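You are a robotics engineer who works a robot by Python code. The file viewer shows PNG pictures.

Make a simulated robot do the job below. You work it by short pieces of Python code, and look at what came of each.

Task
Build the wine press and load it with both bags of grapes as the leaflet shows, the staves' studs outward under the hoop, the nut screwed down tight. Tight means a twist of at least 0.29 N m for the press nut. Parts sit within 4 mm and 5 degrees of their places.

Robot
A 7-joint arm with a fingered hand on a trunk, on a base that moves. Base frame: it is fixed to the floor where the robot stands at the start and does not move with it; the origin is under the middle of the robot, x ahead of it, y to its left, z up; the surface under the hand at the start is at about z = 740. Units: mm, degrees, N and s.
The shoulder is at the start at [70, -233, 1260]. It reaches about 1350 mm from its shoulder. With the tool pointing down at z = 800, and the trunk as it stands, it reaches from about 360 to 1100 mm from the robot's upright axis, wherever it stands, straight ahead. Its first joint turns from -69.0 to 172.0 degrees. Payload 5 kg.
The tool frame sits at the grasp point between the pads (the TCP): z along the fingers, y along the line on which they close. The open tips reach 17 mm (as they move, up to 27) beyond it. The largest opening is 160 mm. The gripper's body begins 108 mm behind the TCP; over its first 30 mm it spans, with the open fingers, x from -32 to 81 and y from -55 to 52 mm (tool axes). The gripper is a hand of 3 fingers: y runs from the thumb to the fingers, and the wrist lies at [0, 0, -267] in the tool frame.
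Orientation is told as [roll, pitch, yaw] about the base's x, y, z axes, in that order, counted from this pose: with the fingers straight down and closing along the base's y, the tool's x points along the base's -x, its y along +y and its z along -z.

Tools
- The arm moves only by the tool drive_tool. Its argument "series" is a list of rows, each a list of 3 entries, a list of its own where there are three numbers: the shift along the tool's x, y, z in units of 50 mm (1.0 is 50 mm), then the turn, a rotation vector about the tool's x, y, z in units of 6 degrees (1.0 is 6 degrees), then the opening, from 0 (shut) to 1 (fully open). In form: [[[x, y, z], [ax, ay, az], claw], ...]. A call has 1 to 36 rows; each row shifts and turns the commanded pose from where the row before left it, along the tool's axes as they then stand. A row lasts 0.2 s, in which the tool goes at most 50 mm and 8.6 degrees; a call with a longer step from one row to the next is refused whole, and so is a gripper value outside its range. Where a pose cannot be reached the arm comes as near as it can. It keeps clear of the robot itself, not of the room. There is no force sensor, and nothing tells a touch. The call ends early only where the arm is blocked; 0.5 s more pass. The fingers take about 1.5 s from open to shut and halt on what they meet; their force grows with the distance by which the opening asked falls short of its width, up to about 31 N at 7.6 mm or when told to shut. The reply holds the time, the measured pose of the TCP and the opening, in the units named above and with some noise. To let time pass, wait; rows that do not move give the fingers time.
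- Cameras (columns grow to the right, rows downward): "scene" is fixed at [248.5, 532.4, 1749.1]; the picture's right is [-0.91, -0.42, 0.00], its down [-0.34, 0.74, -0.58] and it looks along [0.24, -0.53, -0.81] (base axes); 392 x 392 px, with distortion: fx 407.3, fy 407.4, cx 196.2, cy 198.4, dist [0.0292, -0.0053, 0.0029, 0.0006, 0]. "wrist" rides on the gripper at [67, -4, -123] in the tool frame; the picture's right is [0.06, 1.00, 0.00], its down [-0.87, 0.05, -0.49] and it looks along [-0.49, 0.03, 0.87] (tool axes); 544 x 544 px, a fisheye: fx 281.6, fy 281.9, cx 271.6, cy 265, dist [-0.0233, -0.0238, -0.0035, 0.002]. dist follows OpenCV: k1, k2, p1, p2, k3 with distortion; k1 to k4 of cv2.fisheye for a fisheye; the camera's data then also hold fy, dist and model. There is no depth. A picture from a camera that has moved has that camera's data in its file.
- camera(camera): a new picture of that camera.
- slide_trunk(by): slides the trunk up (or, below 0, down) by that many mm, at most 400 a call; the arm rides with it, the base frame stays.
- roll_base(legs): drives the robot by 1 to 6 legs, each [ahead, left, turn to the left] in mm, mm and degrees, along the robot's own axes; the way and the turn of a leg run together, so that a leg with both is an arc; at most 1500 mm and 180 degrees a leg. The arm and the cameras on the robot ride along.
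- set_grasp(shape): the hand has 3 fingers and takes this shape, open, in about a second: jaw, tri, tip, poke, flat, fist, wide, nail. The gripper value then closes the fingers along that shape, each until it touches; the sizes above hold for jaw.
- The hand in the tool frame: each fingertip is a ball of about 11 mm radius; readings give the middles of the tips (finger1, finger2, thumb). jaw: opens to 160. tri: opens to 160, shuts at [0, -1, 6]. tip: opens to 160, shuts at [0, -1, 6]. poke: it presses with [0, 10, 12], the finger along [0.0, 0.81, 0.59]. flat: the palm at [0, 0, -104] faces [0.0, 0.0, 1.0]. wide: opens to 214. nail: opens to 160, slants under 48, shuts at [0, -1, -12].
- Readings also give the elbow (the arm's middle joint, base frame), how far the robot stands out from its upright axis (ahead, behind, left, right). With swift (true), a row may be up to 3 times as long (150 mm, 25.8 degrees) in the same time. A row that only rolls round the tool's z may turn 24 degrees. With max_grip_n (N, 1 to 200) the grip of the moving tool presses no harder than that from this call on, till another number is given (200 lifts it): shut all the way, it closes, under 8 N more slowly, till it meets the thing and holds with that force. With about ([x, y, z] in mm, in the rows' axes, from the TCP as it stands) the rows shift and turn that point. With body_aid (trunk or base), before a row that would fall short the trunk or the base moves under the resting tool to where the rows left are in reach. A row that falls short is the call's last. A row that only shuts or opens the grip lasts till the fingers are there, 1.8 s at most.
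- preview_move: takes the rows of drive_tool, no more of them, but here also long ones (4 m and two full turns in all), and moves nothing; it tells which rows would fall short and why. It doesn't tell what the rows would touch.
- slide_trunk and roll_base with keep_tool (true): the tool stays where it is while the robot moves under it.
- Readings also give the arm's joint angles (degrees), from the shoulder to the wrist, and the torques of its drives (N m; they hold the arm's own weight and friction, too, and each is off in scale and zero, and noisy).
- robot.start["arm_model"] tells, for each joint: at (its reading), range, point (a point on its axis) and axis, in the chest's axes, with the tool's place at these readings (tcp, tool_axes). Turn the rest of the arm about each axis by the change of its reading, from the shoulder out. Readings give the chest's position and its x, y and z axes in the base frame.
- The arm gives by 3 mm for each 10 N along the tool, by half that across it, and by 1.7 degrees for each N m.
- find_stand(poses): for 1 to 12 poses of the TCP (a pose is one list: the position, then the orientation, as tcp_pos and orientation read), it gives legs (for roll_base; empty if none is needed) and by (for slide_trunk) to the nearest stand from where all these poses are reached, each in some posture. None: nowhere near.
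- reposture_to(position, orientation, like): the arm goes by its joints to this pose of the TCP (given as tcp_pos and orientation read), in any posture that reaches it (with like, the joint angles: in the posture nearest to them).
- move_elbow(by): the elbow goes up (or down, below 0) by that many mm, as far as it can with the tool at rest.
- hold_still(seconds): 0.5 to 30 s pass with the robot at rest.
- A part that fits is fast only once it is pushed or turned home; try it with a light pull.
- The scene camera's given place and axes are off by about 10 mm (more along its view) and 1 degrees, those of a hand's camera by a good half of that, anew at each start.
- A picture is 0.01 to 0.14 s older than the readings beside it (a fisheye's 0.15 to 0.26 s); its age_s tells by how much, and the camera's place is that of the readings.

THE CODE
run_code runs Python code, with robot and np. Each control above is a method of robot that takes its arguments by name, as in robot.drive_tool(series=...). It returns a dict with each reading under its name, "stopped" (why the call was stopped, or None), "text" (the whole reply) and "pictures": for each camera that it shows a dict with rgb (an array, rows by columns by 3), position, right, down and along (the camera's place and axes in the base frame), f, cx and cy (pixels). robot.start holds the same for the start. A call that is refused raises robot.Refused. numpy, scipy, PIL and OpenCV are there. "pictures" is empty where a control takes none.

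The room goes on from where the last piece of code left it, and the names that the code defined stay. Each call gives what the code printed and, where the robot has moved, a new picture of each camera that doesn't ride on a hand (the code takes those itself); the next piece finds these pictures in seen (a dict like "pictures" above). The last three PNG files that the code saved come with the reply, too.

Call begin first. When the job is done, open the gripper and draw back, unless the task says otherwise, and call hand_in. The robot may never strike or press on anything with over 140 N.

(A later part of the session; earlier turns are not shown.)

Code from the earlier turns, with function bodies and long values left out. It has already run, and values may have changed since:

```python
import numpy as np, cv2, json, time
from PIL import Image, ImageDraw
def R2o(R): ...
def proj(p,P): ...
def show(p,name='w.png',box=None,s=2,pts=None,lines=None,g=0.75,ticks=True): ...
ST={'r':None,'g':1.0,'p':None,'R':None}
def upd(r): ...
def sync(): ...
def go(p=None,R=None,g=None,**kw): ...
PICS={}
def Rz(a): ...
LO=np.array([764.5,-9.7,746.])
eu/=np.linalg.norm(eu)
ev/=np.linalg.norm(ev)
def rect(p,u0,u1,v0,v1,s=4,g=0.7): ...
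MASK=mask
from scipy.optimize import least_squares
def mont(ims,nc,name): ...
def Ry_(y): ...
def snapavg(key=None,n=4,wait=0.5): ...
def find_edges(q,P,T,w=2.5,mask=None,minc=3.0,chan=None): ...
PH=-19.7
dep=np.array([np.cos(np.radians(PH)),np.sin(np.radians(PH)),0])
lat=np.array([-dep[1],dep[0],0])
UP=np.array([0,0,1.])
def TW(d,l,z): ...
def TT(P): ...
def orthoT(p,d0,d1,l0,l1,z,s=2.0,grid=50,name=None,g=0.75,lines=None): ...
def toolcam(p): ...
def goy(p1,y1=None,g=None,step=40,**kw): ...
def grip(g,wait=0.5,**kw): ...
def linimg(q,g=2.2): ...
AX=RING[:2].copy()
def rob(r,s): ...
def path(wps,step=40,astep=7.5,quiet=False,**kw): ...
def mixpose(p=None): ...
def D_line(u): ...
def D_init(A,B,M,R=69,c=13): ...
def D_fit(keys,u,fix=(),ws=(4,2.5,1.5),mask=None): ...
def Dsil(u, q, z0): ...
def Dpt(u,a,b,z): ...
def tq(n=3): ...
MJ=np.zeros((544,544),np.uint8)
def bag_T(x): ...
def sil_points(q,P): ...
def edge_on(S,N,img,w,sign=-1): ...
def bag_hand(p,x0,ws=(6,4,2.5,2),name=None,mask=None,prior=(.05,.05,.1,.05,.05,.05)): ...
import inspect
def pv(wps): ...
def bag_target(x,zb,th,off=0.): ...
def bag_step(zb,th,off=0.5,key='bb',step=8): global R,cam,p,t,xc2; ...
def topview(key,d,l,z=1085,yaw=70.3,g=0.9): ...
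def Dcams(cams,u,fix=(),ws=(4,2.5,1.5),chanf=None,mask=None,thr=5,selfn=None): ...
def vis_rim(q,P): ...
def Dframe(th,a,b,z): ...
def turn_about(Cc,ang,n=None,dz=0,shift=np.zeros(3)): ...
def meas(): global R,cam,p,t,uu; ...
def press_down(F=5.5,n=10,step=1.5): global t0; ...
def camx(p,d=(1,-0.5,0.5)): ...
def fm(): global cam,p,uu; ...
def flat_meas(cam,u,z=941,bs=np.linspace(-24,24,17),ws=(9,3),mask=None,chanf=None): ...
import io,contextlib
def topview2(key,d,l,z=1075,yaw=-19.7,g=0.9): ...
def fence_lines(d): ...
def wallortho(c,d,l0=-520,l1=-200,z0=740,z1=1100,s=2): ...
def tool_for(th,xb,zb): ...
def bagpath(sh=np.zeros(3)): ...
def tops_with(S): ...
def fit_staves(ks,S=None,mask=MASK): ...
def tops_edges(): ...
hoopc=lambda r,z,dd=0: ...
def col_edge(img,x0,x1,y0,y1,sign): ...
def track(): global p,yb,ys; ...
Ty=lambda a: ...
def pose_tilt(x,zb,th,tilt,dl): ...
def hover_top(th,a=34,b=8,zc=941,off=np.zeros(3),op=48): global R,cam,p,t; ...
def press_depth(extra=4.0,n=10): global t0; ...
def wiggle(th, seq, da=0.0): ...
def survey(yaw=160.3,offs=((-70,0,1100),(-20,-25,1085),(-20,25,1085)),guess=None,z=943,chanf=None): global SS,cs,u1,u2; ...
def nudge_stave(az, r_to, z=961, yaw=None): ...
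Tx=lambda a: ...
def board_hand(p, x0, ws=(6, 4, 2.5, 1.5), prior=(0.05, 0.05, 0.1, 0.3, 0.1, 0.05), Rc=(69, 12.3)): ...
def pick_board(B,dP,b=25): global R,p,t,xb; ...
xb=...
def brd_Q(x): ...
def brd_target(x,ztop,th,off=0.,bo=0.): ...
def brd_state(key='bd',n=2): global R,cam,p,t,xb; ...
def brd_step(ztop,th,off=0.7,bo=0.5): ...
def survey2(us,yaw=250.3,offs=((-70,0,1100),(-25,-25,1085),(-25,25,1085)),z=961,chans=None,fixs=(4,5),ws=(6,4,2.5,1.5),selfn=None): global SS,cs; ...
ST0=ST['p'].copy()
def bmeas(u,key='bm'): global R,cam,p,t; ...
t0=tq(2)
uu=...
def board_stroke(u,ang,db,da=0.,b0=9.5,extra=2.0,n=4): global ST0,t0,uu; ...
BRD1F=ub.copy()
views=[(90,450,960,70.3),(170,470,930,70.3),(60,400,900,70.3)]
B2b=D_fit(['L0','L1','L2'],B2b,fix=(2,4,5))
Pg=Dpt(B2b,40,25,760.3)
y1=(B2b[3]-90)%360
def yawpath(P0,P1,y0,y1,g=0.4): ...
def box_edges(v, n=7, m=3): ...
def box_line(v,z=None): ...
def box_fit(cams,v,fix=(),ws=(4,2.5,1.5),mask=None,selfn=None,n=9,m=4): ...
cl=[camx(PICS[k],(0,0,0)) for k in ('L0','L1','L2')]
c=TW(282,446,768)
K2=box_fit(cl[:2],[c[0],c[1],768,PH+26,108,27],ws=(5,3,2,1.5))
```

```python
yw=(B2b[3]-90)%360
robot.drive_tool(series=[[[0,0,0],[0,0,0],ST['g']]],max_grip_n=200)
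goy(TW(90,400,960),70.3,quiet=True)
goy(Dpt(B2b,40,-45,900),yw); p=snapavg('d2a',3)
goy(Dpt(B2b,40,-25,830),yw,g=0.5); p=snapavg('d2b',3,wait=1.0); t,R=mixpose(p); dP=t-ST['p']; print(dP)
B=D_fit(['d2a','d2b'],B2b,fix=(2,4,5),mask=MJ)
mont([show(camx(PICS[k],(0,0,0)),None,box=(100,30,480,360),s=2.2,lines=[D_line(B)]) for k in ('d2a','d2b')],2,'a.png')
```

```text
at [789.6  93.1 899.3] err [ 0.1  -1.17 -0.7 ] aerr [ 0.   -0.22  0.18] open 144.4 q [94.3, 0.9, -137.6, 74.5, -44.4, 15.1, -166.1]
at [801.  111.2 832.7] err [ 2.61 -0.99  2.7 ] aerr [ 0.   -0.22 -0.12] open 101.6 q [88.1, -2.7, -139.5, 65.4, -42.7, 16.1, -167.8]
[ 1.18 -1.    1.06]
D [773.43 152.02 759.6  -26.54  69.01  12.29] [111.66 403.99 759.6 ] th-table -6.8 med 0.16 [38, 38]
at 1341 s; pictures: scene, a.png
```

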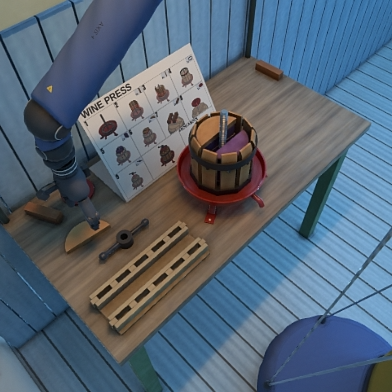

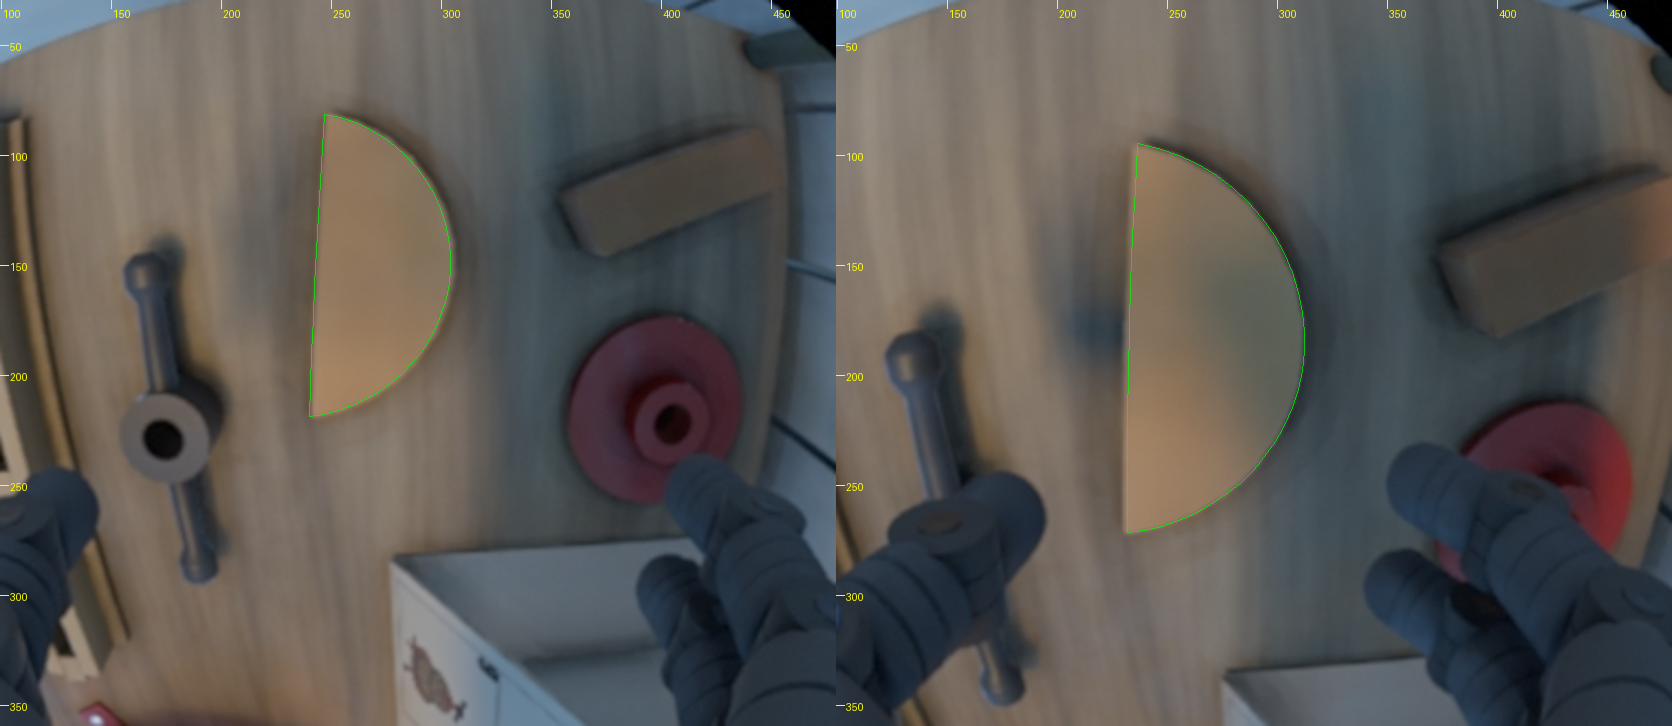

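```python
pick_board(B,dP,b=-25)
```

```text
open 68.1 [[15.6, 45.3, 6.6], [-15.2, 45.4, 7.0], [0.3, -46.1, 4.9]] None
[-0.51  1.57 -0.7 ]
expected [ 23.86 -38.81  -0.61   0.89   0.02   0.06]
board [ 24.13 -38.62  -2.36   0.67   0.56   0.07] n 40 med 0.19
open 53.1 [[14.5, 39.2, 6.3], [-15.2, 34.9, 6.0], [-0.1, -38.8, 4.4]] None
open 49.6 [[14.5, 39.2, 6.3], [-14.9, 30.3, 5.6], [0.4, -35.9, 4.4]] None
board [ 23.04 -38.65  -2.63   0.71   0.39  -1.77] n 39 med 0.14
board [ 23.26 -38.68  -2.6    0.94  -0.44  -1.95] n 36 med 0.17
49.6
at 1353 s; pictures: scene, a.png
```

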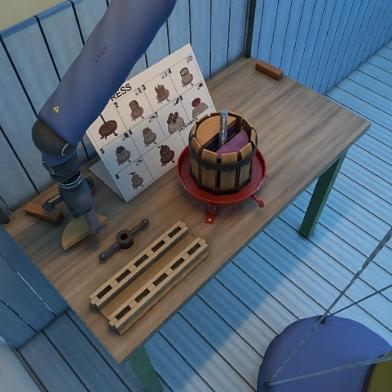

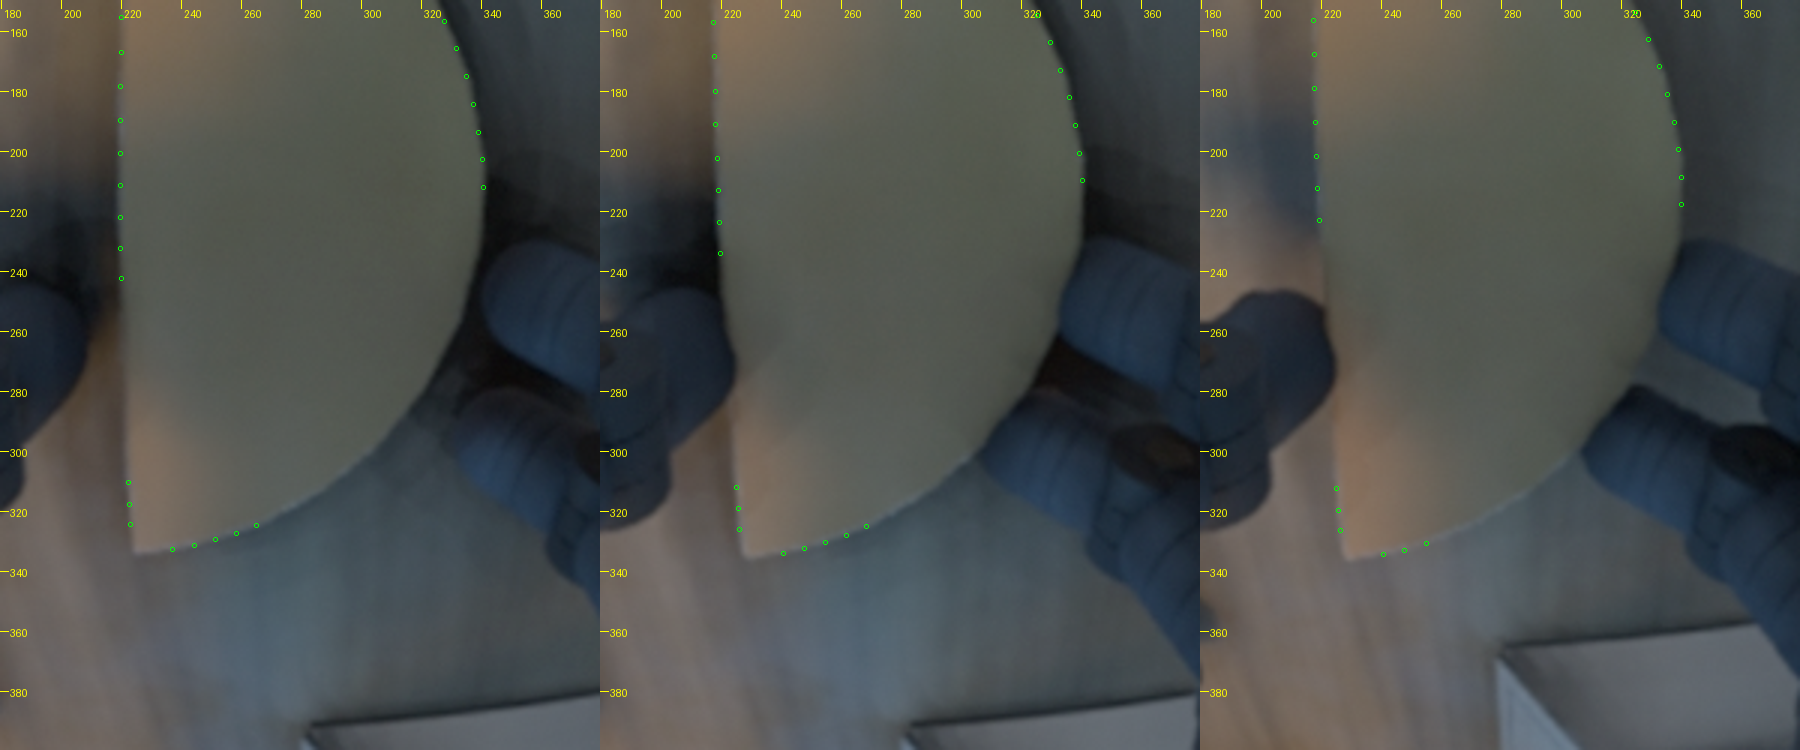

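```python
def mask_board(p,x):
    M=MASK.copy(); q=toolcam(p); Q=brd_Q(x); L=D_line(np.array([0,0,0,0,69,12.3]))
    uv=proj(q,np.r_[x[:3]+L@Q.T,x[:3]+(L-[0,0,20])@Q.T]); B_=np.zeros_like(M); cv2.fillConvexPoly(B_,cv2.convexHull(uv.astype(np.int32)),1)
    M[cv2.dilate(B_,np.ones((9,9),np.uint8))>0]=0
    cv2.fillPoly(M,[np.array([(60,300),(150,250),(225,240),(225,330),(190,500),(60,500)])],0)
    cv2.fillPoly(M,[np.array([(300,220),(400,230),(500,300),(500,500),(330,500)])],0); return M
MBd=mask_board(p,xb); g=ST['g']; TH=PH+180+3
P1=ST['p'].copy(); P1[2]=880; y0=ST['yaw']; print(y0)
go(P1,Ry_(y0),step=15)
goy(TW(50,380,960),155,step=20); goy(TW(-30,300,1080),70.3,step=20)
p=snapavg('t',1); xb,I=board_hand(p,xb,ws=(3,2,1.5))
Pt,Rt=brd_target(xb,1080,TH,off=7,bo=-2); print(TT(Pt),R2o(Rt))
W=[(Pt,Rt,g,20),(Pt-UP*65,Rt,g,12)]
ok=pv([w[:3] for w in W]+[(Pt-UP*95+dep*5,Rt,g)]); print(ok)
if ok.startswith('every'):
    path(W[:1],astep=4); ST['yaw']=71; brd_state()
```

```text
243.4644234915266
at [796.9 115.3 881.6] err [0.07 0.82 1.6 ] aerr [-0.09 -0.4   0.04] open 49.6 q [92.4, -1.7, -138.2, 70.4, -44.0, 16.1, -165.8]
at [706.3 149.2 960.1] err [-0.99 -1.02  0.1 ] aerr [0.13 0.05 0.2 ] open 49.6 q [89.0, 7.1, -114.8, 85.2, -65.0, 0.8, -77.3]
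at [ 603.8  103.6 1079.7] err [-1.2   1.73 -0.3 ] aerr [ 0.16  0.15 -0.2 ] open 48.8 q [98.6, 15.2, -111.0, 108.5, -69.7, 1.9, 21.5]
board [ 22.87 -39.15  -0.35   1.07  -2.18  -2.57] n 36 med 0.14
[ -46.42   24.19 1079.47] [ 1.02  2.2  70.74]
every row is in reach
at [ 496.8 -152.4 1080.9] err [ 0.23 -0.15  1.43] aerr [-0.1   0.01 -0.14] open 48.8 q [102.9, 41.7, -118.0, 130.4, -71.1, -3.7, 14.3]
board [ 22.93 -39.45  -1.17   1.05  -1.72  -2.57] n 36 med 0.18
tops d [ 1.86  0.18 -0.58] 32 0.1
TCP [ -43.86   24.68 1079.86] centre [  -4.24    2.06 1081.28] yaw 2.96 normal [-0.08  0.5 ] 48.8
tips [array([ -82.3,    9.1, 1075.5]), array([ -74.4,   39.1, 1074.2]), array([  -7.5,   24.4, 1074.1])]
at 1366 s; pictures: scene, a.png
```

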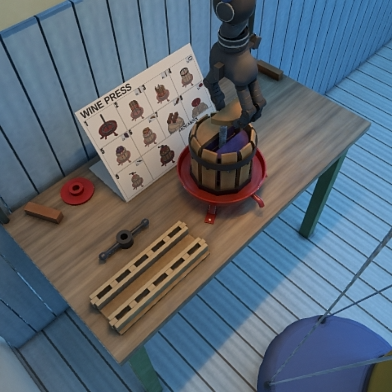

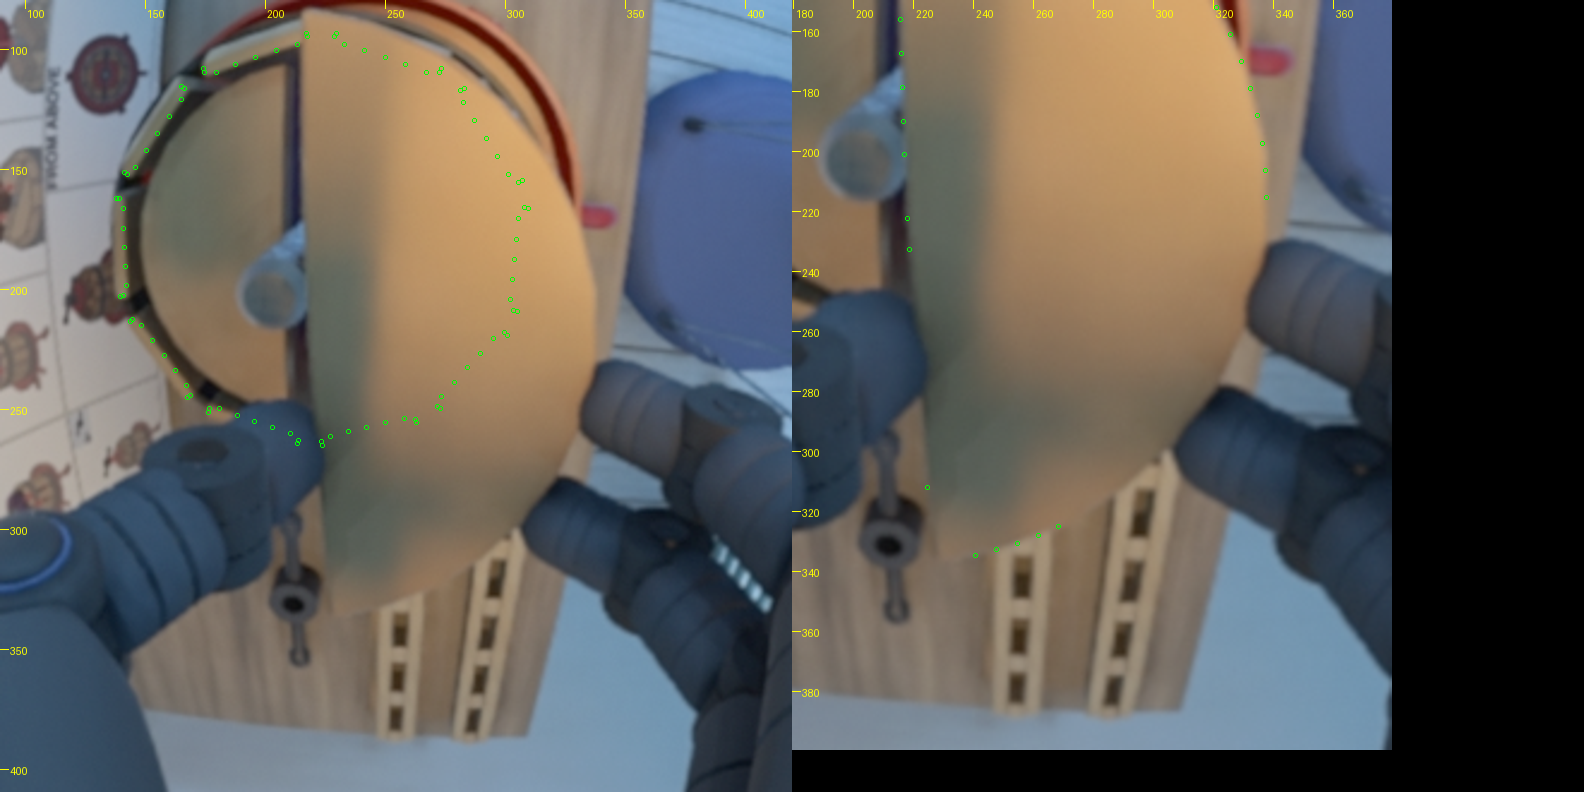

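```python
brd_step(1010,TH,off=2.5,bo=-1)
brd_step(997,TH,off=0.4,bo=-0.5)
brd_step(990,TH,off=0.4,bo=-0.5)
```

```text
at [ 497.1 -154.8 1010.6] err [-0.63 -0.84  2.16] aerr [-0.01 -0.31  0.02] open 48.8 q [96.5, 41.2, -120.7, 126.9, -67.4, -10.6, 10.9]
board [ 21.34 -39.11  -1.85   1.39   0.51  -2.41] n 38 med 0.21
tops d [ 2.09 -0.57 -0.22] 25 0.13
TCP [ -42.83   21.55 1009.32] centre [  -3.52    0.6  1011.29] yaw 2.93 normal [-0.68  2.13] 48.8
tips [array([ -81.3,    6. , 1004.7]), array([ -73.3,   36. , 1003.7]), array([  -6.4,   21.4, 1003.7])]
[29.11, -1.53, 18.7, 4.8, -0.58, 0.61, -0.49]
at [ 500.2 -156.4  997.1] err [-0.36 -1.3   1.7 ] aerr [-0.37 -0.04  0.23] open 48.8 q [94.2, 42.8, -120.7, 125.3, -64.9, -11.7, 7.2]
board [ 22.35 -39.31  -1.7    1.73  -0.86  -2.8 ] n 37 med 0.2
tops d [ 1.3  -0.48  0.01] 26 0.16
TCP [-39.77  21.08 997.08] centre [ -0.14  -0.76 997.68] yaw 3.52 normal [-0.14 -1.01] 48.7
tips [array([-78.2,   5.5, 992.5]), array([-70.4,  35.6, 992.3]), array([ -3.4,  21.3, 990.9])]
[28.3, -0.84, 18.51, 5.17, -0.46, 0.69, -0.51]
at [ 499.1 -154.7  989.8] err [-1.92 -1.12  2.37] aerr [-0.01 -0.22 -0.04] open 48.7 q [93.4, 42.0, -120.7, 124.6, -65.1, -12.0, 8.2]
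board [ 22.53 -39.36  -1.75   1.6   -1.08  -2.58] n 40 med 0.16
tops d [ 1.84 -0.91 -0.33] 28 0.17
TCP [-40.45  22.39 988.55] centre [ -1.07  -0.18 989.33] yaw 2.5 normal [ 0.12 -0.61] 48.7
tips [array([-79.1,   7.3, 984.2]), array([-70.9,  37.3, 983.7]), array([ -4.1,  22. , 982.3])]
[29.08, -1.55, 19.36, 5.13, -0.36, 0.55, -0.45]
at 1374 s; pictures: scene, a.png
```

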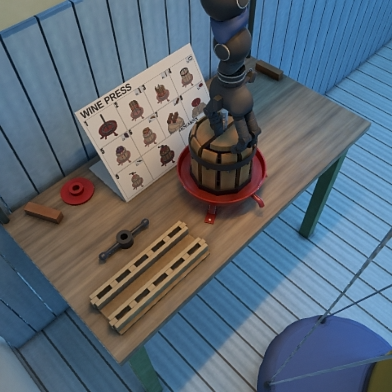

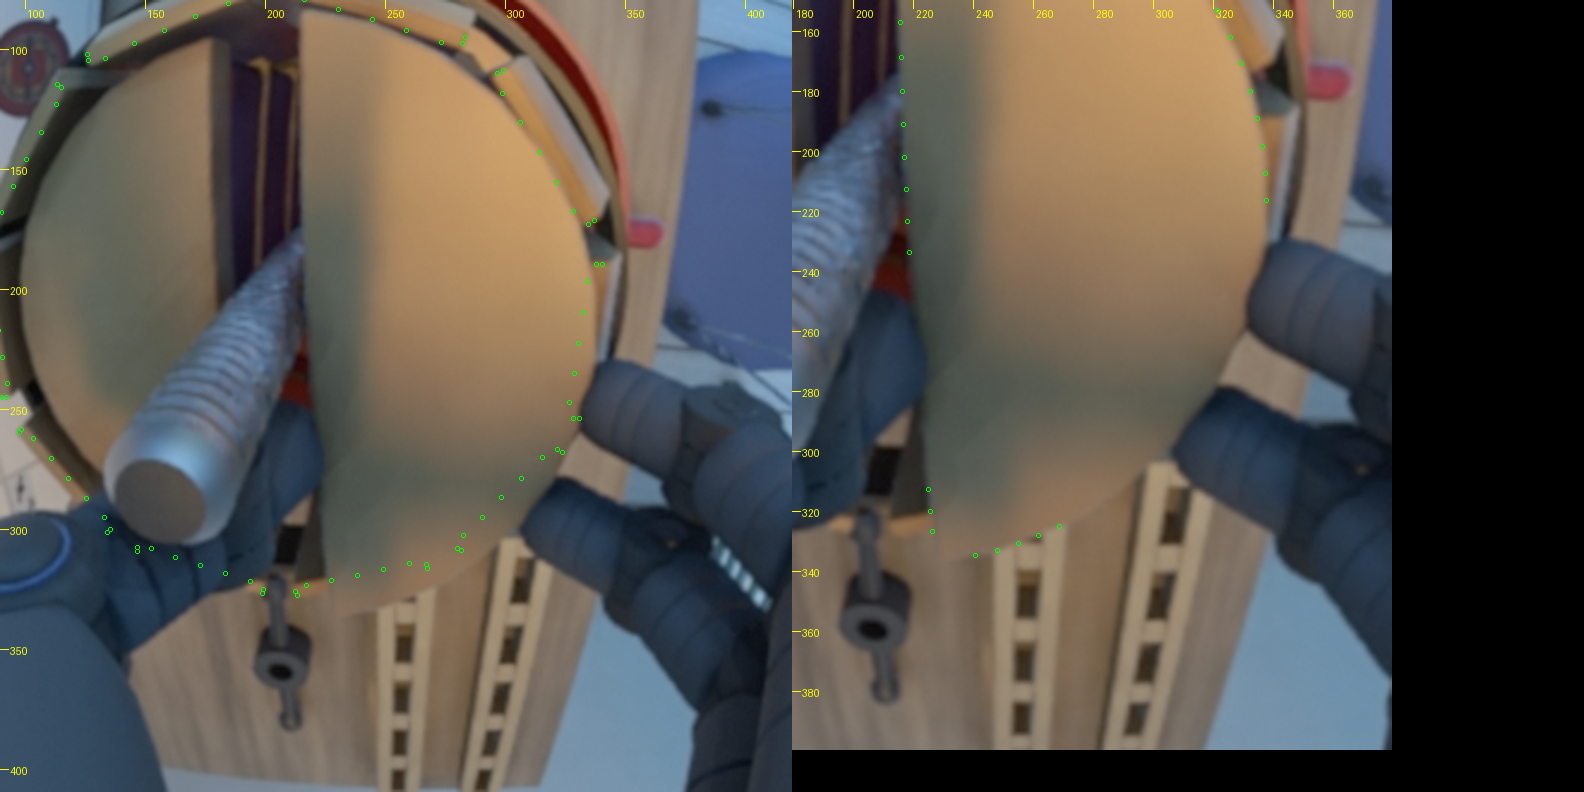

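```python
go(ST['p']+dep*0.5+lat*0.5,quiet=True)
grip(68/160)
go(ST['p']+lat*5+UP*6,step=4,quiet=True); go(ST['p']+UP*100,step=20,quiet=True)
ub2=np.array([AX[0],AX[1],961,PH+180,69,12.3])
(ub,ub2),ims=survey2([BRD1F,ub2],yaw=70.3)
for u in (ub,ub2): print('centroid',TT(Dpt(u,36,0,0)))
mont(ims[:2],2,'a.png')
```

```text
open 67.7 [[15.1, 45.0, 7.4], [-15.2, 43.3, 5.5], [0.2, -45.2, 4.0]] None
az [72, 36, 0, -36, -72, -108, -144, -180, 144, 108]
dr [-1.2 -1.1 -0.7 -0.5 -0.2 -0.1 -0.5 -0.6 -0.9 -1.1]
dt [-0.1 -0.3 -0.7 -0.7 -0.1  0.3  0.3  0.5  0.8 -0. ]
[[ 1.4 -2.1 -2.1]
 [-0.3 -0.2 -1.5]
 [ 0.6 -1.1 -1.1]] 0.11
D [  0.03  -0.04 960.52] th 1.46 R,c [68.98 12.31] med 0.19 [38, 38, 35]
D [ -1.91   2.46 959.98] th -2.55 R,c [69.  12.3] med 0.21 [37, 34, 38]
centroid [36.02  0.87  0.  ]
centroid [-37.88   4.06   0.  ]
at 1384 s; pictures: scene, a.png
```

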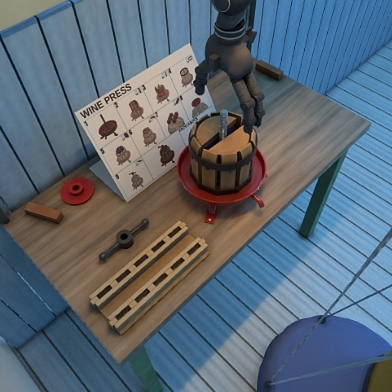

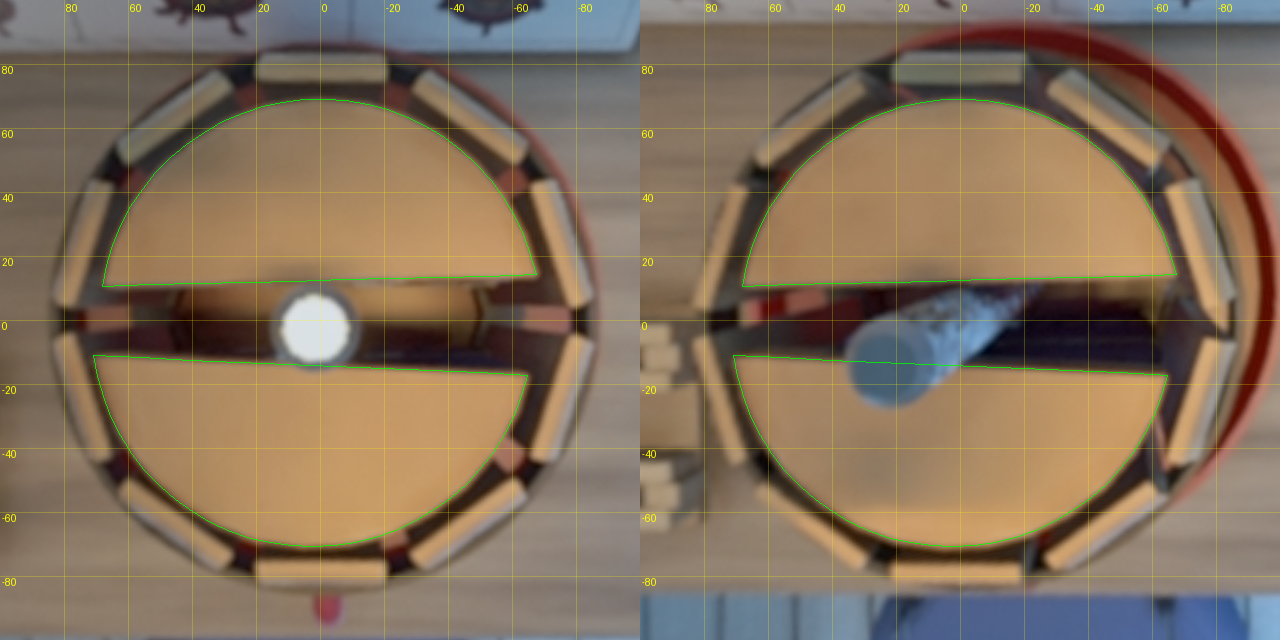

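```python
board_stroke(ub2,5.5,5.5,da=-3.5,b0=5.5)
(ub,ub2),ims=survey2([BRD1F,uu],yaw=-19.7)
for u in (ub,ub2): print('centroid',TT(Dpt(u,36,0,0)))
mont(ims[:2],2,'a.png')
```

```text
tops d [ 0.93 -0.99  0.78] 41 0.15
tops d [ 1.09 -1.38  1.4 ] 33 0.11
[ 48.96 -32.76 980.56]
[ 19.66 -32.3  980.36]
[ 34.47  45.62 979.85]
973.1628607270791 [-1.65  0.24 -1.96 -1.06  0.48 -0.18  0.01]
tops d [ 1.27 -0.66  0.87] 34 0.21
D [  0.02   2.37 959.98] th -1.38 R,c [69.  12.3] med 0.09 [12]
tops d [ 0.41 -1.47  1.26] 33 0.22
D [  0.4    2.78 959.98] th -0.28 R,c [69.  12.3] med 0.14 [12]
tops d [ 1.11 -0.9   0.56] 32 0.16
D [  0.2    1.87 959.98] th -1.02 R,c [69.  12.3] med 0.08 [16]
tops d [ 1.76 -0.41  1.39] 32 0.21
D [  0.01   1.29 959.98] th -0.44 R,c [69.  12.3] med 0.08 [10]
tops d [ 0.98 -0.84  0.86] 35 0.23
D [ -0.12   1.38 959.98] th 0.44 R,c [69.  12.3] med 0.11 [14]
az [72, 36, 0, -36, -72, -108, -144, -180, 144, 108]
dr [-0.7 -1.2 -1.3 -1.2 -0.8 -0.5 -0.5 -0.2 -0.1 -0.3]
dt [ 0.7  0.4 -0.3 -0.8 -0.6 -0.4 -0.4 -0.4  0.4  0.3]
[[ 0.1 -0.3 -1.9]
 [ 0.1 -0.4 -0.8]
 [ 1.  -0.6 -1.3]] 0.09
D [ -0.15   0.32 960.41] th 1.29 R,c [68.98 12.31] med 0.19 [37, 34, 35]
D [ -2.45   2.25 960.54] th -0.23 R,c [68.99 12.3 ] med 0.17 [38, 38, 36]
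centroid [35.84  1.13  0.  ]
centroid [-38.45   2.39   0.  ]
at 1417 s; pictures: scene, a.png
```

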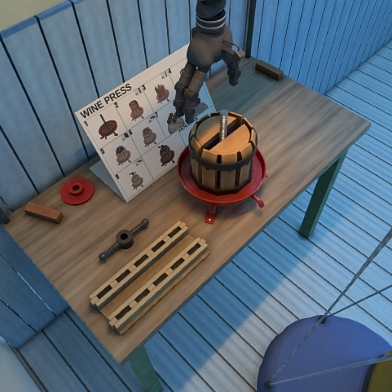

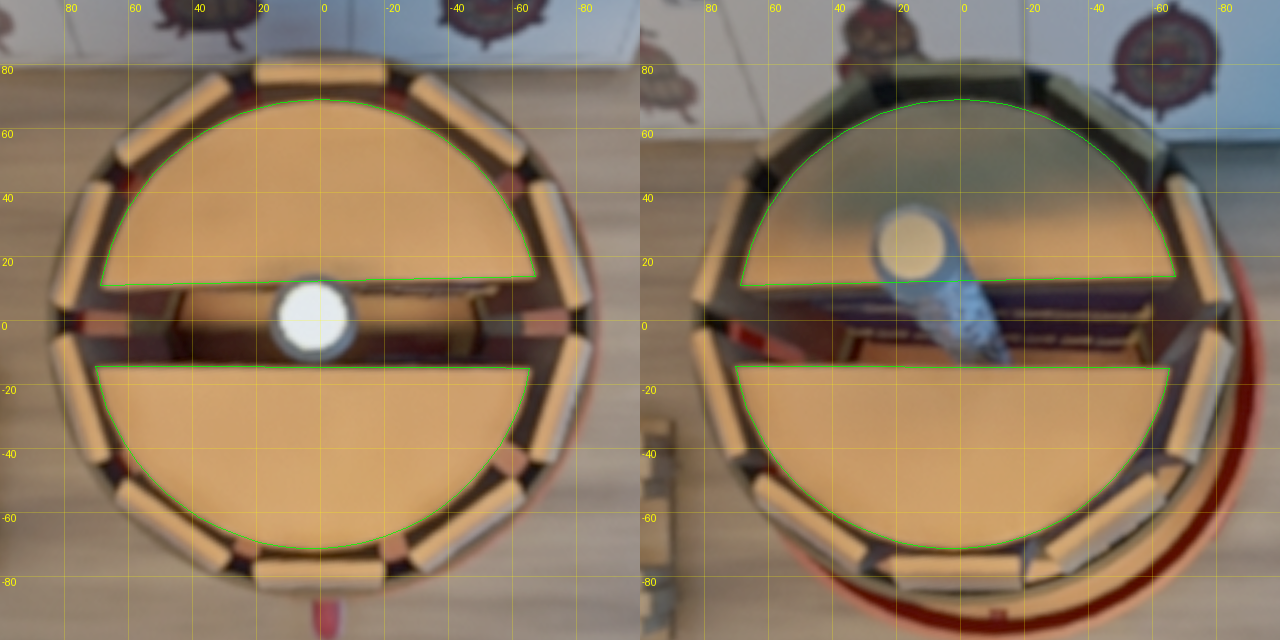

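```python
def board_stroke(u,ang,db,da=0.,b0=9.5,a0=34,F=3.2,n=4,op=56):
    global t0,uu,ST0
    th=u[3]; hover_top(th,a=a0,b=b0,zc=961,op=op); ST0=ST['p'].copy(); t0=tq(2)
    for i in range(16):
        go(ST['p']-UP*1.0,quiet=True); dt=tq(1)-t0
        if dt[2]<-F or dt[0]<-F: break
    print(i,ST['p'][2],dt.round(2))
    uu=bmeas(u); Cc=np.array(AX[:2])-(t-ST['p'])[:2]
    for i in range(n):
        sh=Rz(th)@[da/n,db/n,0]
        with contextlib.redirect_stdout(io.StringIO()): turn_about(Cc,ang/n,n=2,shift=sh)
        Cc=Cc+sh[:2]; uu=bmeas(uu); print('   TCP',TT(t).round(1),(np.array(ST['r']['joint torques'])-t0).round(2))
    go(ST['p']+UP*8,step=3,quiet=True); go(ST['p']+UP*110,step=25,quiet=True)
board_stroke(ub2,1.5,9,da=-8,b0=5,a0=37.5)
(ub,ub2),ims=survey2([BRD1F,np.r_[AX[:2]+(ub2[:2]-AX[:2])/2,ub2[2:]]],yaw=-19.7)
for u in (ub,ub2): print('centroid',TT(Dpt(u,36,0,0)))
mont(ims[:2],2,'a.png')
```

```text
tops d [0.77 0.42 0.72] 39 0.17
tops d [ 0.4  -0.25  1.83] 32 0.17
[ 51.41 -34.42 979.38]
[ 22.01 -34.41 979.83]
[ 37.29  44.94 979.16]
10 972.6646670733544 [-2.3   0.53 -3.81 -0.74  0.3  -0.18 -0.03]
tops d [ 1.24 -0.42  1.91] 33 0.13
D [ -0.56   1.72 960.54] th 0.07 R,c [68.99 12.3 ] med 0.02 [9]
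tops d [1.37 0.45 1.62] 30 0.13
D [  0.59   1.52 960.54] th -0.59 R,c [68.99 12.3 ] med 0.06 [10]
   TCP [-36.5  -7.1 977.5] [-3.43  1.24 -5.41 -1.54 -0.84 -0.5  -0.05]
tops d [0.88 0.32 1.89] 32 0.16
D [ -0.19   1.08 960.54] th 0.21 R,c [68.99 12.3 ] med 0.12 [10]
   TCP [-33.8  -9.4 977.4] [-3.3   0.74 -5.26 -0.69 -0.54 -0.09  0.01]
tops d [1.83 1.32 1.23] 32 0.22
D [  0.64   1.4  960.54] th 1.7 R,c [68.99 12.3 ] med 0.08 [18]
   TCP [-32.1 -11.6 977.6] [-2.43  1.12 -4.86 -1.6  -1.06 -0.36  0.05]
tops d [2.32 0.52 0.89] 36 0.18
D [  0.69   1.19 960.54] th 1.72 R,c [68.99 12.3 ] med 0.1 [20]
   TCP [-29.7 -14.2 977.5] [-2.43  0.73 -4.62 -1.62 -0.62 -0.44 -0.03]
az [72, 36, 0, -36, -72, -108, -144, -180, 144, 108]
dr [-0.8 -1.3 -1.2 -1.1 -0.6 -0.4 -0.4 -0.1 -0.1 -0.2]
dt [ 0.6  0.4 -0.2 -0.8 -0.5 -0.3 -0.4 -0.1  0.5  0.4]
[[-0.   0.2 -1.7]
 [ 0.4  0.3 -0.9]
 [ 0.3 -0.5 -1.6]] 0.11
D [ -0.3    0.19 960.76] th 1.34 R,c [68.98 12.31] med 0.18 [37, 34, 35]
D [ -1.19   0.48 960.68] th 0.59 R,c [68.99 12.31] med 0.17 [38, 38, 38]
centroid [35.69  1.03  0.  ]
centroid [-37.19   0.11   0.  ]
at 1452 s; pictures: scene, a.png
```

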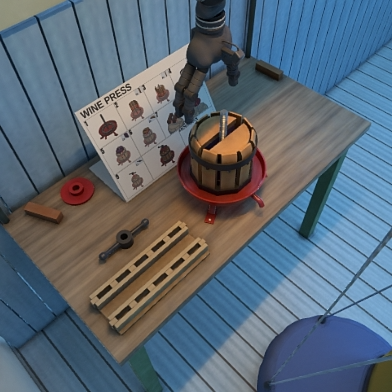

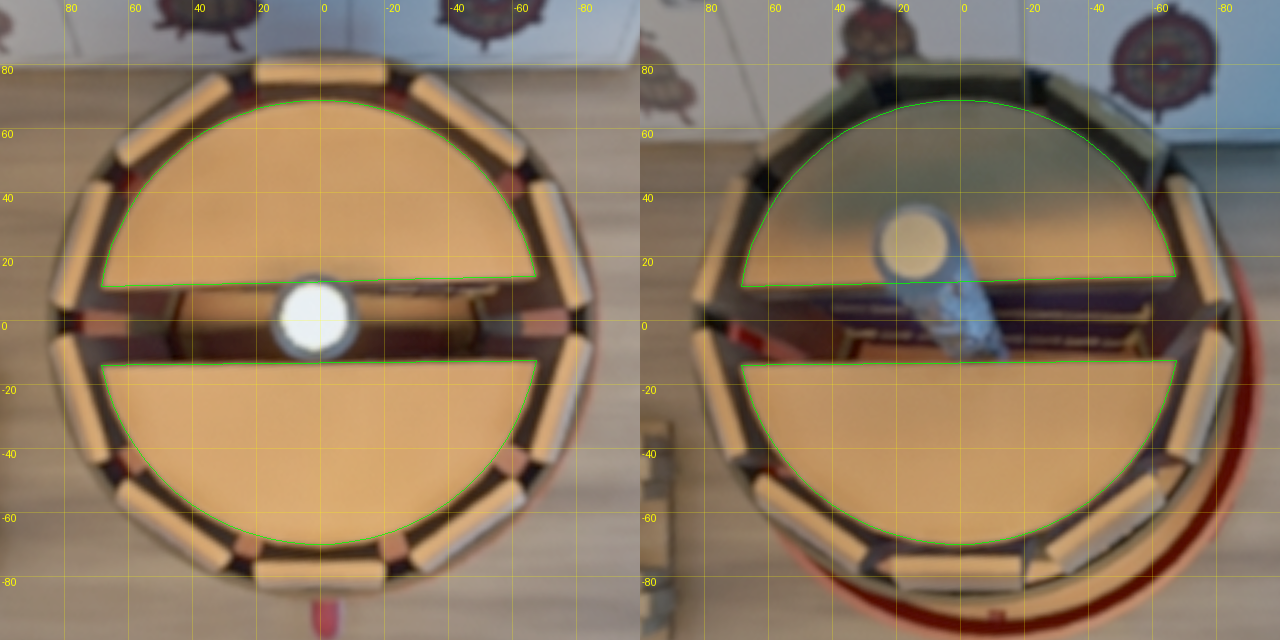

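```python
BRD1F=ub.copy(); BRD2F=ub2.copy()
robot.drive_tool(series=[[[0,0,0],[0,0,0],ST['g']]],max_grip_n=200)
mont([show(PICS[k],None,s=1.1) for k in ['l5','l6','l7']],3,'a.png')
for k in ['l5','l6','l7','l8','l9','l10']:
    q=PICS[k]; print(k,TT(np.array(q['position'])).round(0),np.round(q['along'],2),q['rd'].get('tcp_pos'),q['rd'].get('orientation'))
```

```text
Traceback (most recent call last):
  File "code200", line 6, in <module>
    q=PICS[k]; print(k,TT(np.array(q['position'])).round(0),np.round(q['along'],2),q['rd'].get('tcp_pos'),q['rd'].get('orientation'))
                                                                                   ~^^^^^^
KeyError: 'rd'
at 1452 s; pictures: scene, a.png
```

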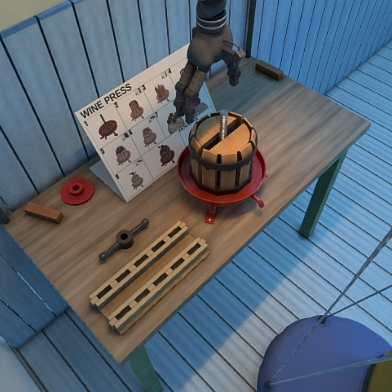

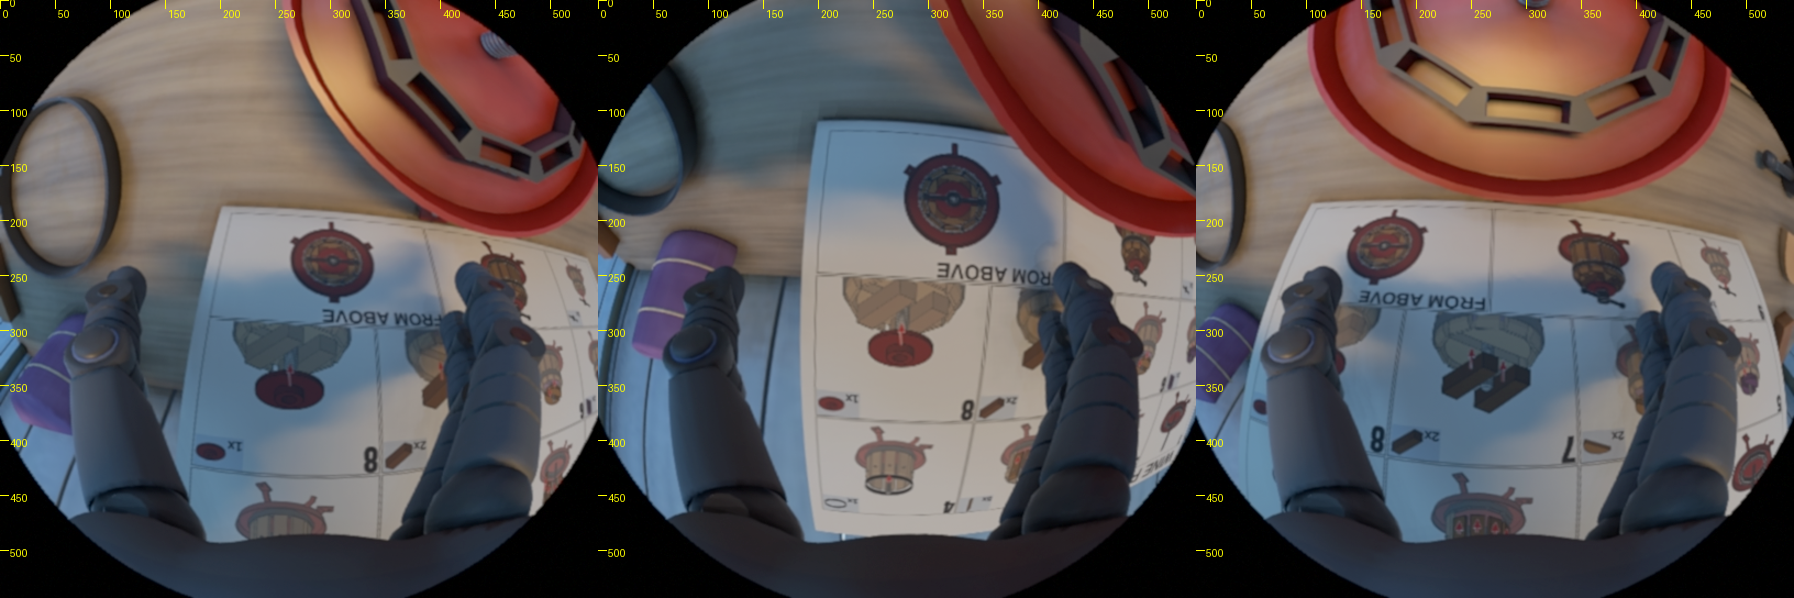

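```python
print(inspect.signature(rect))
import types
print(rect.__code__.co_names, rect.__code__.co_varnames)
I=rect(PICS['l6'],-250,250,-20,330,s=2)
print(type(I),getattr(I,'size',None))
(I if isinstance(I,Image.Image) else Image.fromarray(I)).save('a.png')
```

```text
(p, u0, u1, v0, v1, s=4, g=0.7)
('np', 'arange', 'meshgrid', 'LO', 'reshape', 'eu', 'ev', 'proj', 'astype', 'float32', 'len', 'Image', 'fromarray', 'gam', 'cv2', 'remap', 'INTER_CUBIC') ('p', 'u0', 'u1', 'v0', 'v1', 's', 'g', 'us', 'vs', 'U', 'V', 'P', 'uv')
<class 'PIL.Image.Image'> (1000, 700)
at 1452 s; pictures: a.png
```

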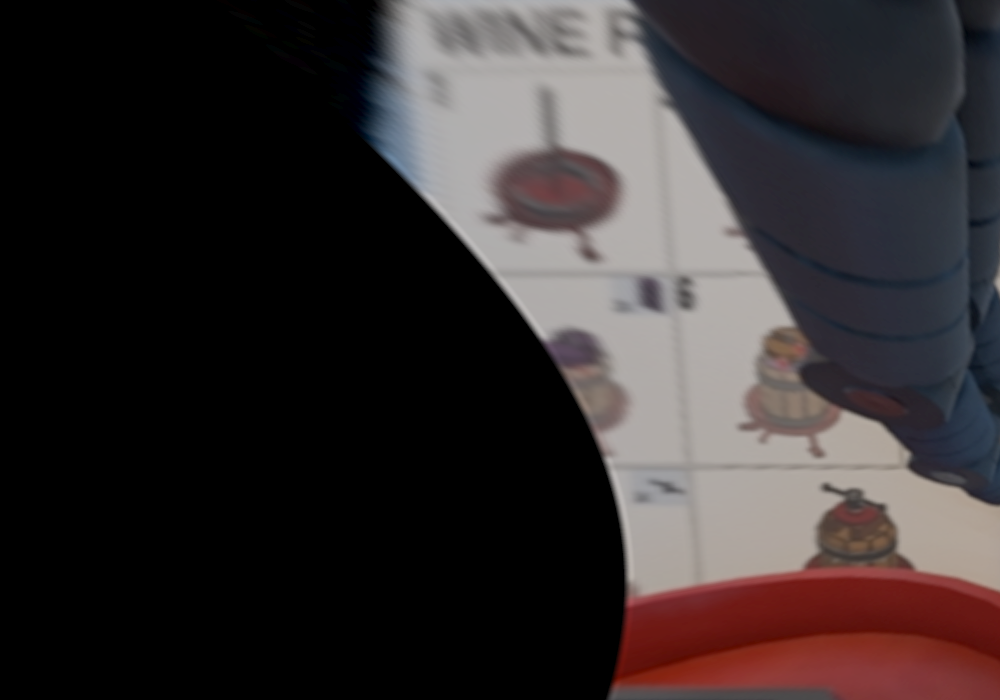

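```python
def enh(I,lo=1,hi=99):
    A=np.array(I).astype(float); a,b=np.percentile(A,[lo,hi]); return Image.fromarray(np.clip((A-a)/(b-a)*255,0,255).astype(np.uint8))
mont([enh(rect(PICS['l7'],195,305,90,200,s=7)),enh(rect(PICS['l6'],295,405,90,200,s=7)),enh(rect(PICS['l5'],295,405,90,200,s=7)),enh(rect(PICS['l6'],275,385,-5,105,s=7))],2,'a.png')
print(LO,eu,ev,TT(LO))
```

```text
[764.5  -9.7 746. ] [-0.34 -0.94  0.  ] [ 0.51 -0.18  0.84] [157.77 248.72 746.  ]
at 1452 s; pictures: a.png
```

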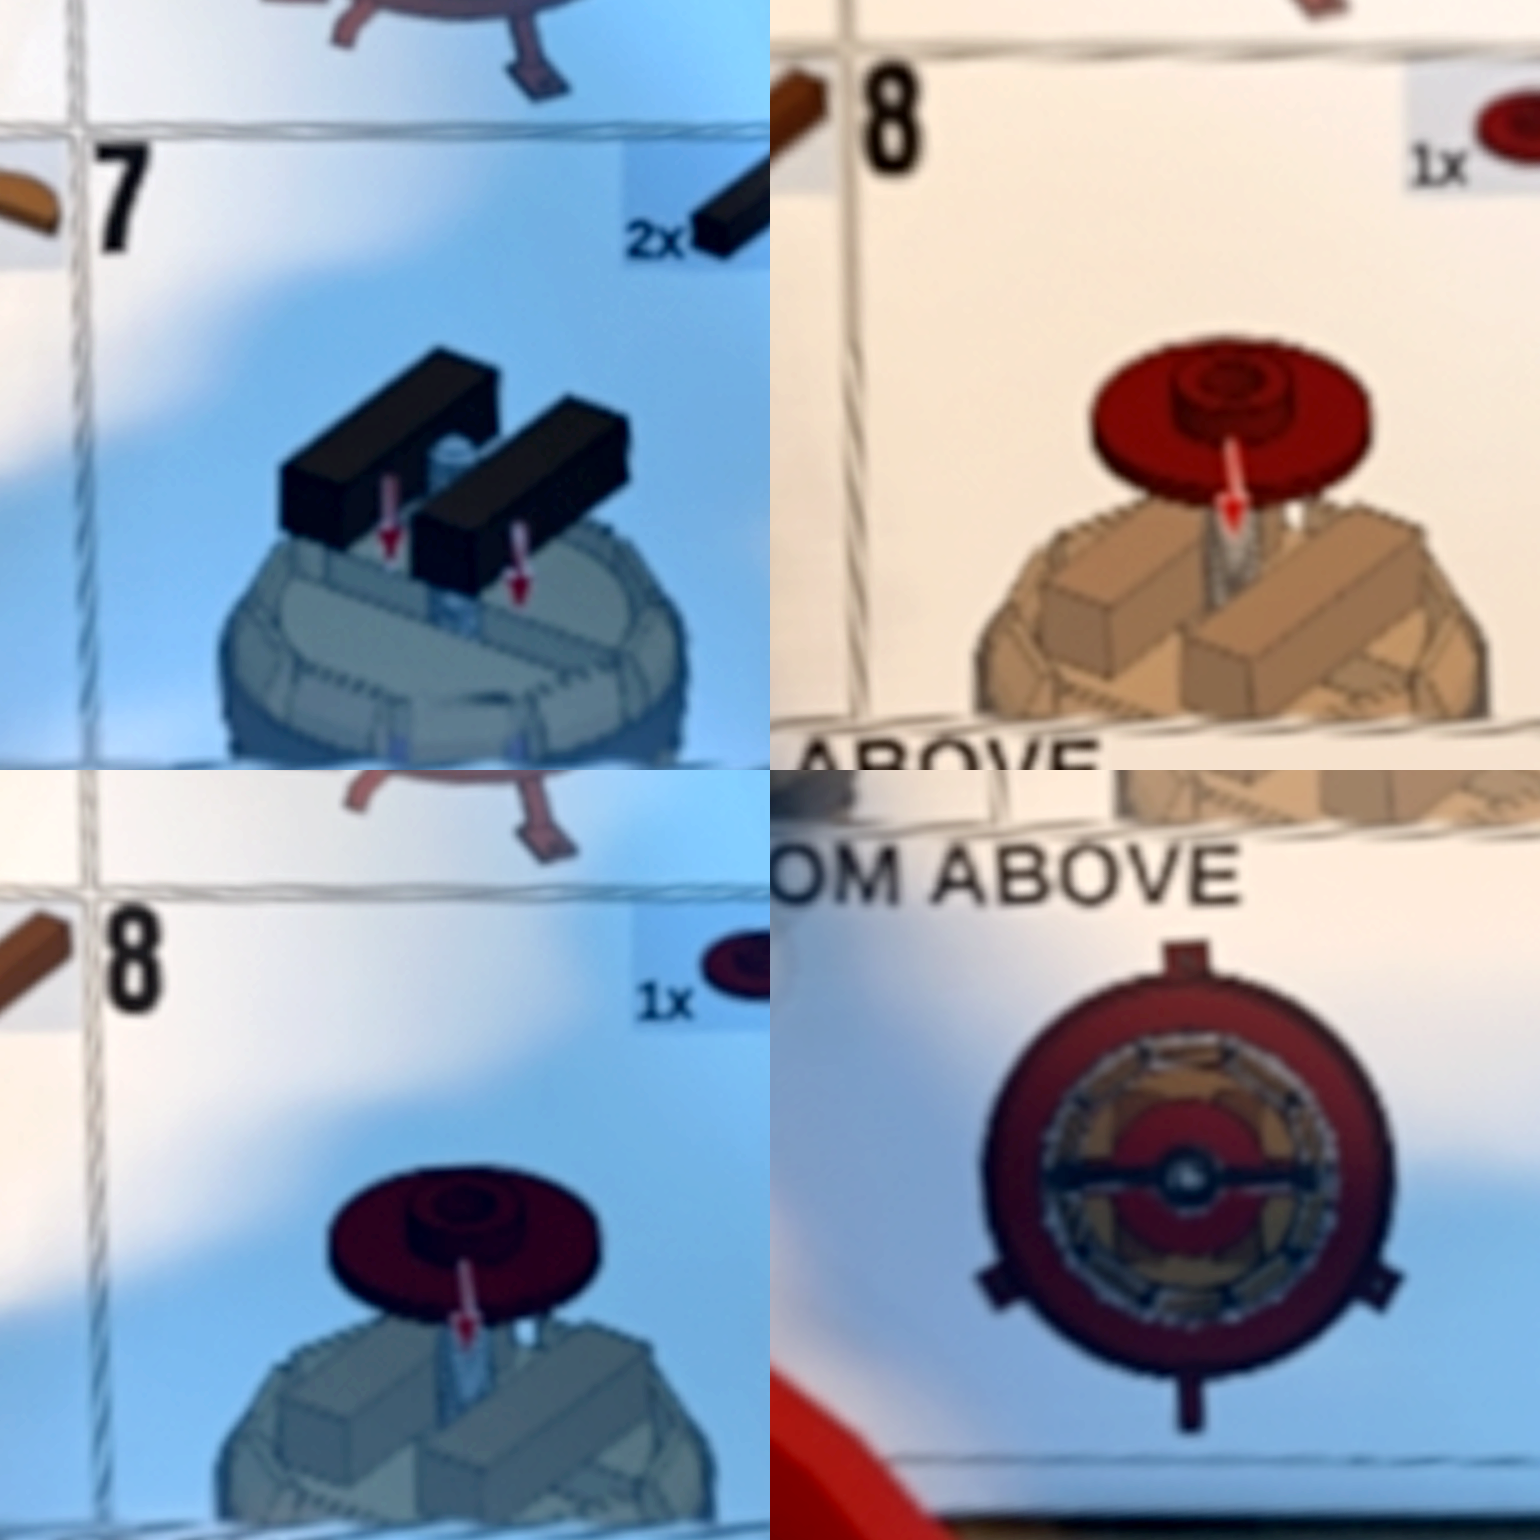

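```python
goy(TW(20,100,1120),0,quiet=True); goy(TW(100,400,1050),6.2,quiet=True)
r=upd(robot.slide_trunk(by=-130,keep_tool=True)); print(r['stopped'],r['joint angles'],r['tcp_pos'],r['chest position']); sync(); ST['yaw']=r['orientation'][2]
def Kpt(v,a,b,z): return np.array([v[0],v[1],z])+Rz(v[3])@[a,b,0]
print(pv([(Kpt(K2,-24,0,900),Ry_(6.2),.4),(Kpt(K2,40,0,850),Ry_(6.2),.4),(Kpt(K2,-24,0,770),Ry_(6.2),.4),(Kpt(K2,-24,0,900),Ry_(6.2),.4),(TW(60,380,1080),Ry_(-19.7),.4),(TW(-24,30,1080),Ry_(-19.7),.4),(TW(-24,30,985),Ry_(-19.7),.4)]))
```

```text
None [104.7, 7.2, -109.7, 83.9, -74.0, 16.1, 69.8] [760.7, 154.2, 1052.3] [-43.0, 57.0, 1385.2]
would fall short: row 2 (row 2: joint 3 at its end (1 is at the shoulder); short by 18.0 mm and 0.0 degrees; another posture of the arm reaches the last pose; with body_aid the robot looks for a place from which the rows are in reach)
at 1459 s; pictures: scene
```

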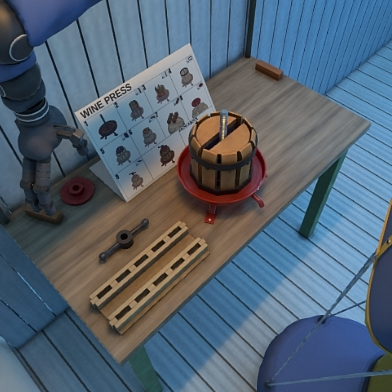

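```python
ok=pv([(Kpt(K2,-24,0,900),Ry_(6.2),.4),(Kpt(K2,-10,0,830),Ry_(6.2),.4),(Kpt(K2,-24,0,770),Ry_(6.2),.4),(Kpt(K2,-24,0,900),Ry_(6.2),.4),(TW(60,380,1080),Ry_(-19.7),.4),(TW(-24,30,1080),Ry_(-19.7),.4),(TW(-24,30,985),Ry_(-19.7),.4)]); print(ok)
if ok.startswith('every'):
    goy(Kpt(K2,-40,0,900),6.2,g=0.7); snapavg('K0',3,wait=1)
    goy(Kpt(K2,-45,-50,830),6.2); snapavg('K1',3)
    goy(Kpt(K2,-12,0,820),6.2); snapavg('K2',3)
    ck=[camx(PICS[k],(0,0,0)) for k in ('K0','K1','K2')]
    mont([enh(show(q,None,box=tuple((np.r_[proj(q,K2[None,:3])[0]-90,proj(q,K2[None,:3])[0]+90]).astype(int)),s=3.5)) for q in ck],3,'a.png')
```

```text
every row is in reach
at [907.8 124.6 900.1] err [ 1.62 -2.15  0.1 ] aerr [-0.07 -0.31 -0.1 ] open 109.5 q [94.3, -2.2, -122.4, 52.6, -65.4, 22.0, 51.9]
at [910.   72.9 833.3] err [ 3.4  -3.61  3.3 ] aerr [ 0.05 -0.5  -0.2 ] open 109.8 q [90.2, 1.2, -123.4, 52.6, -62.2, 18.9, 49.7]
at [936.7 128.4 822.2] err [ 2.68 -1.37  2.2 ] aerr [-0.08 -0.21 -0.1 ] open 109.8 q [86.5, -8.6, -126.7, 35.5, -63.8, 25.8, 44.9]
at 1465 s; pictures: scene, a.png
```

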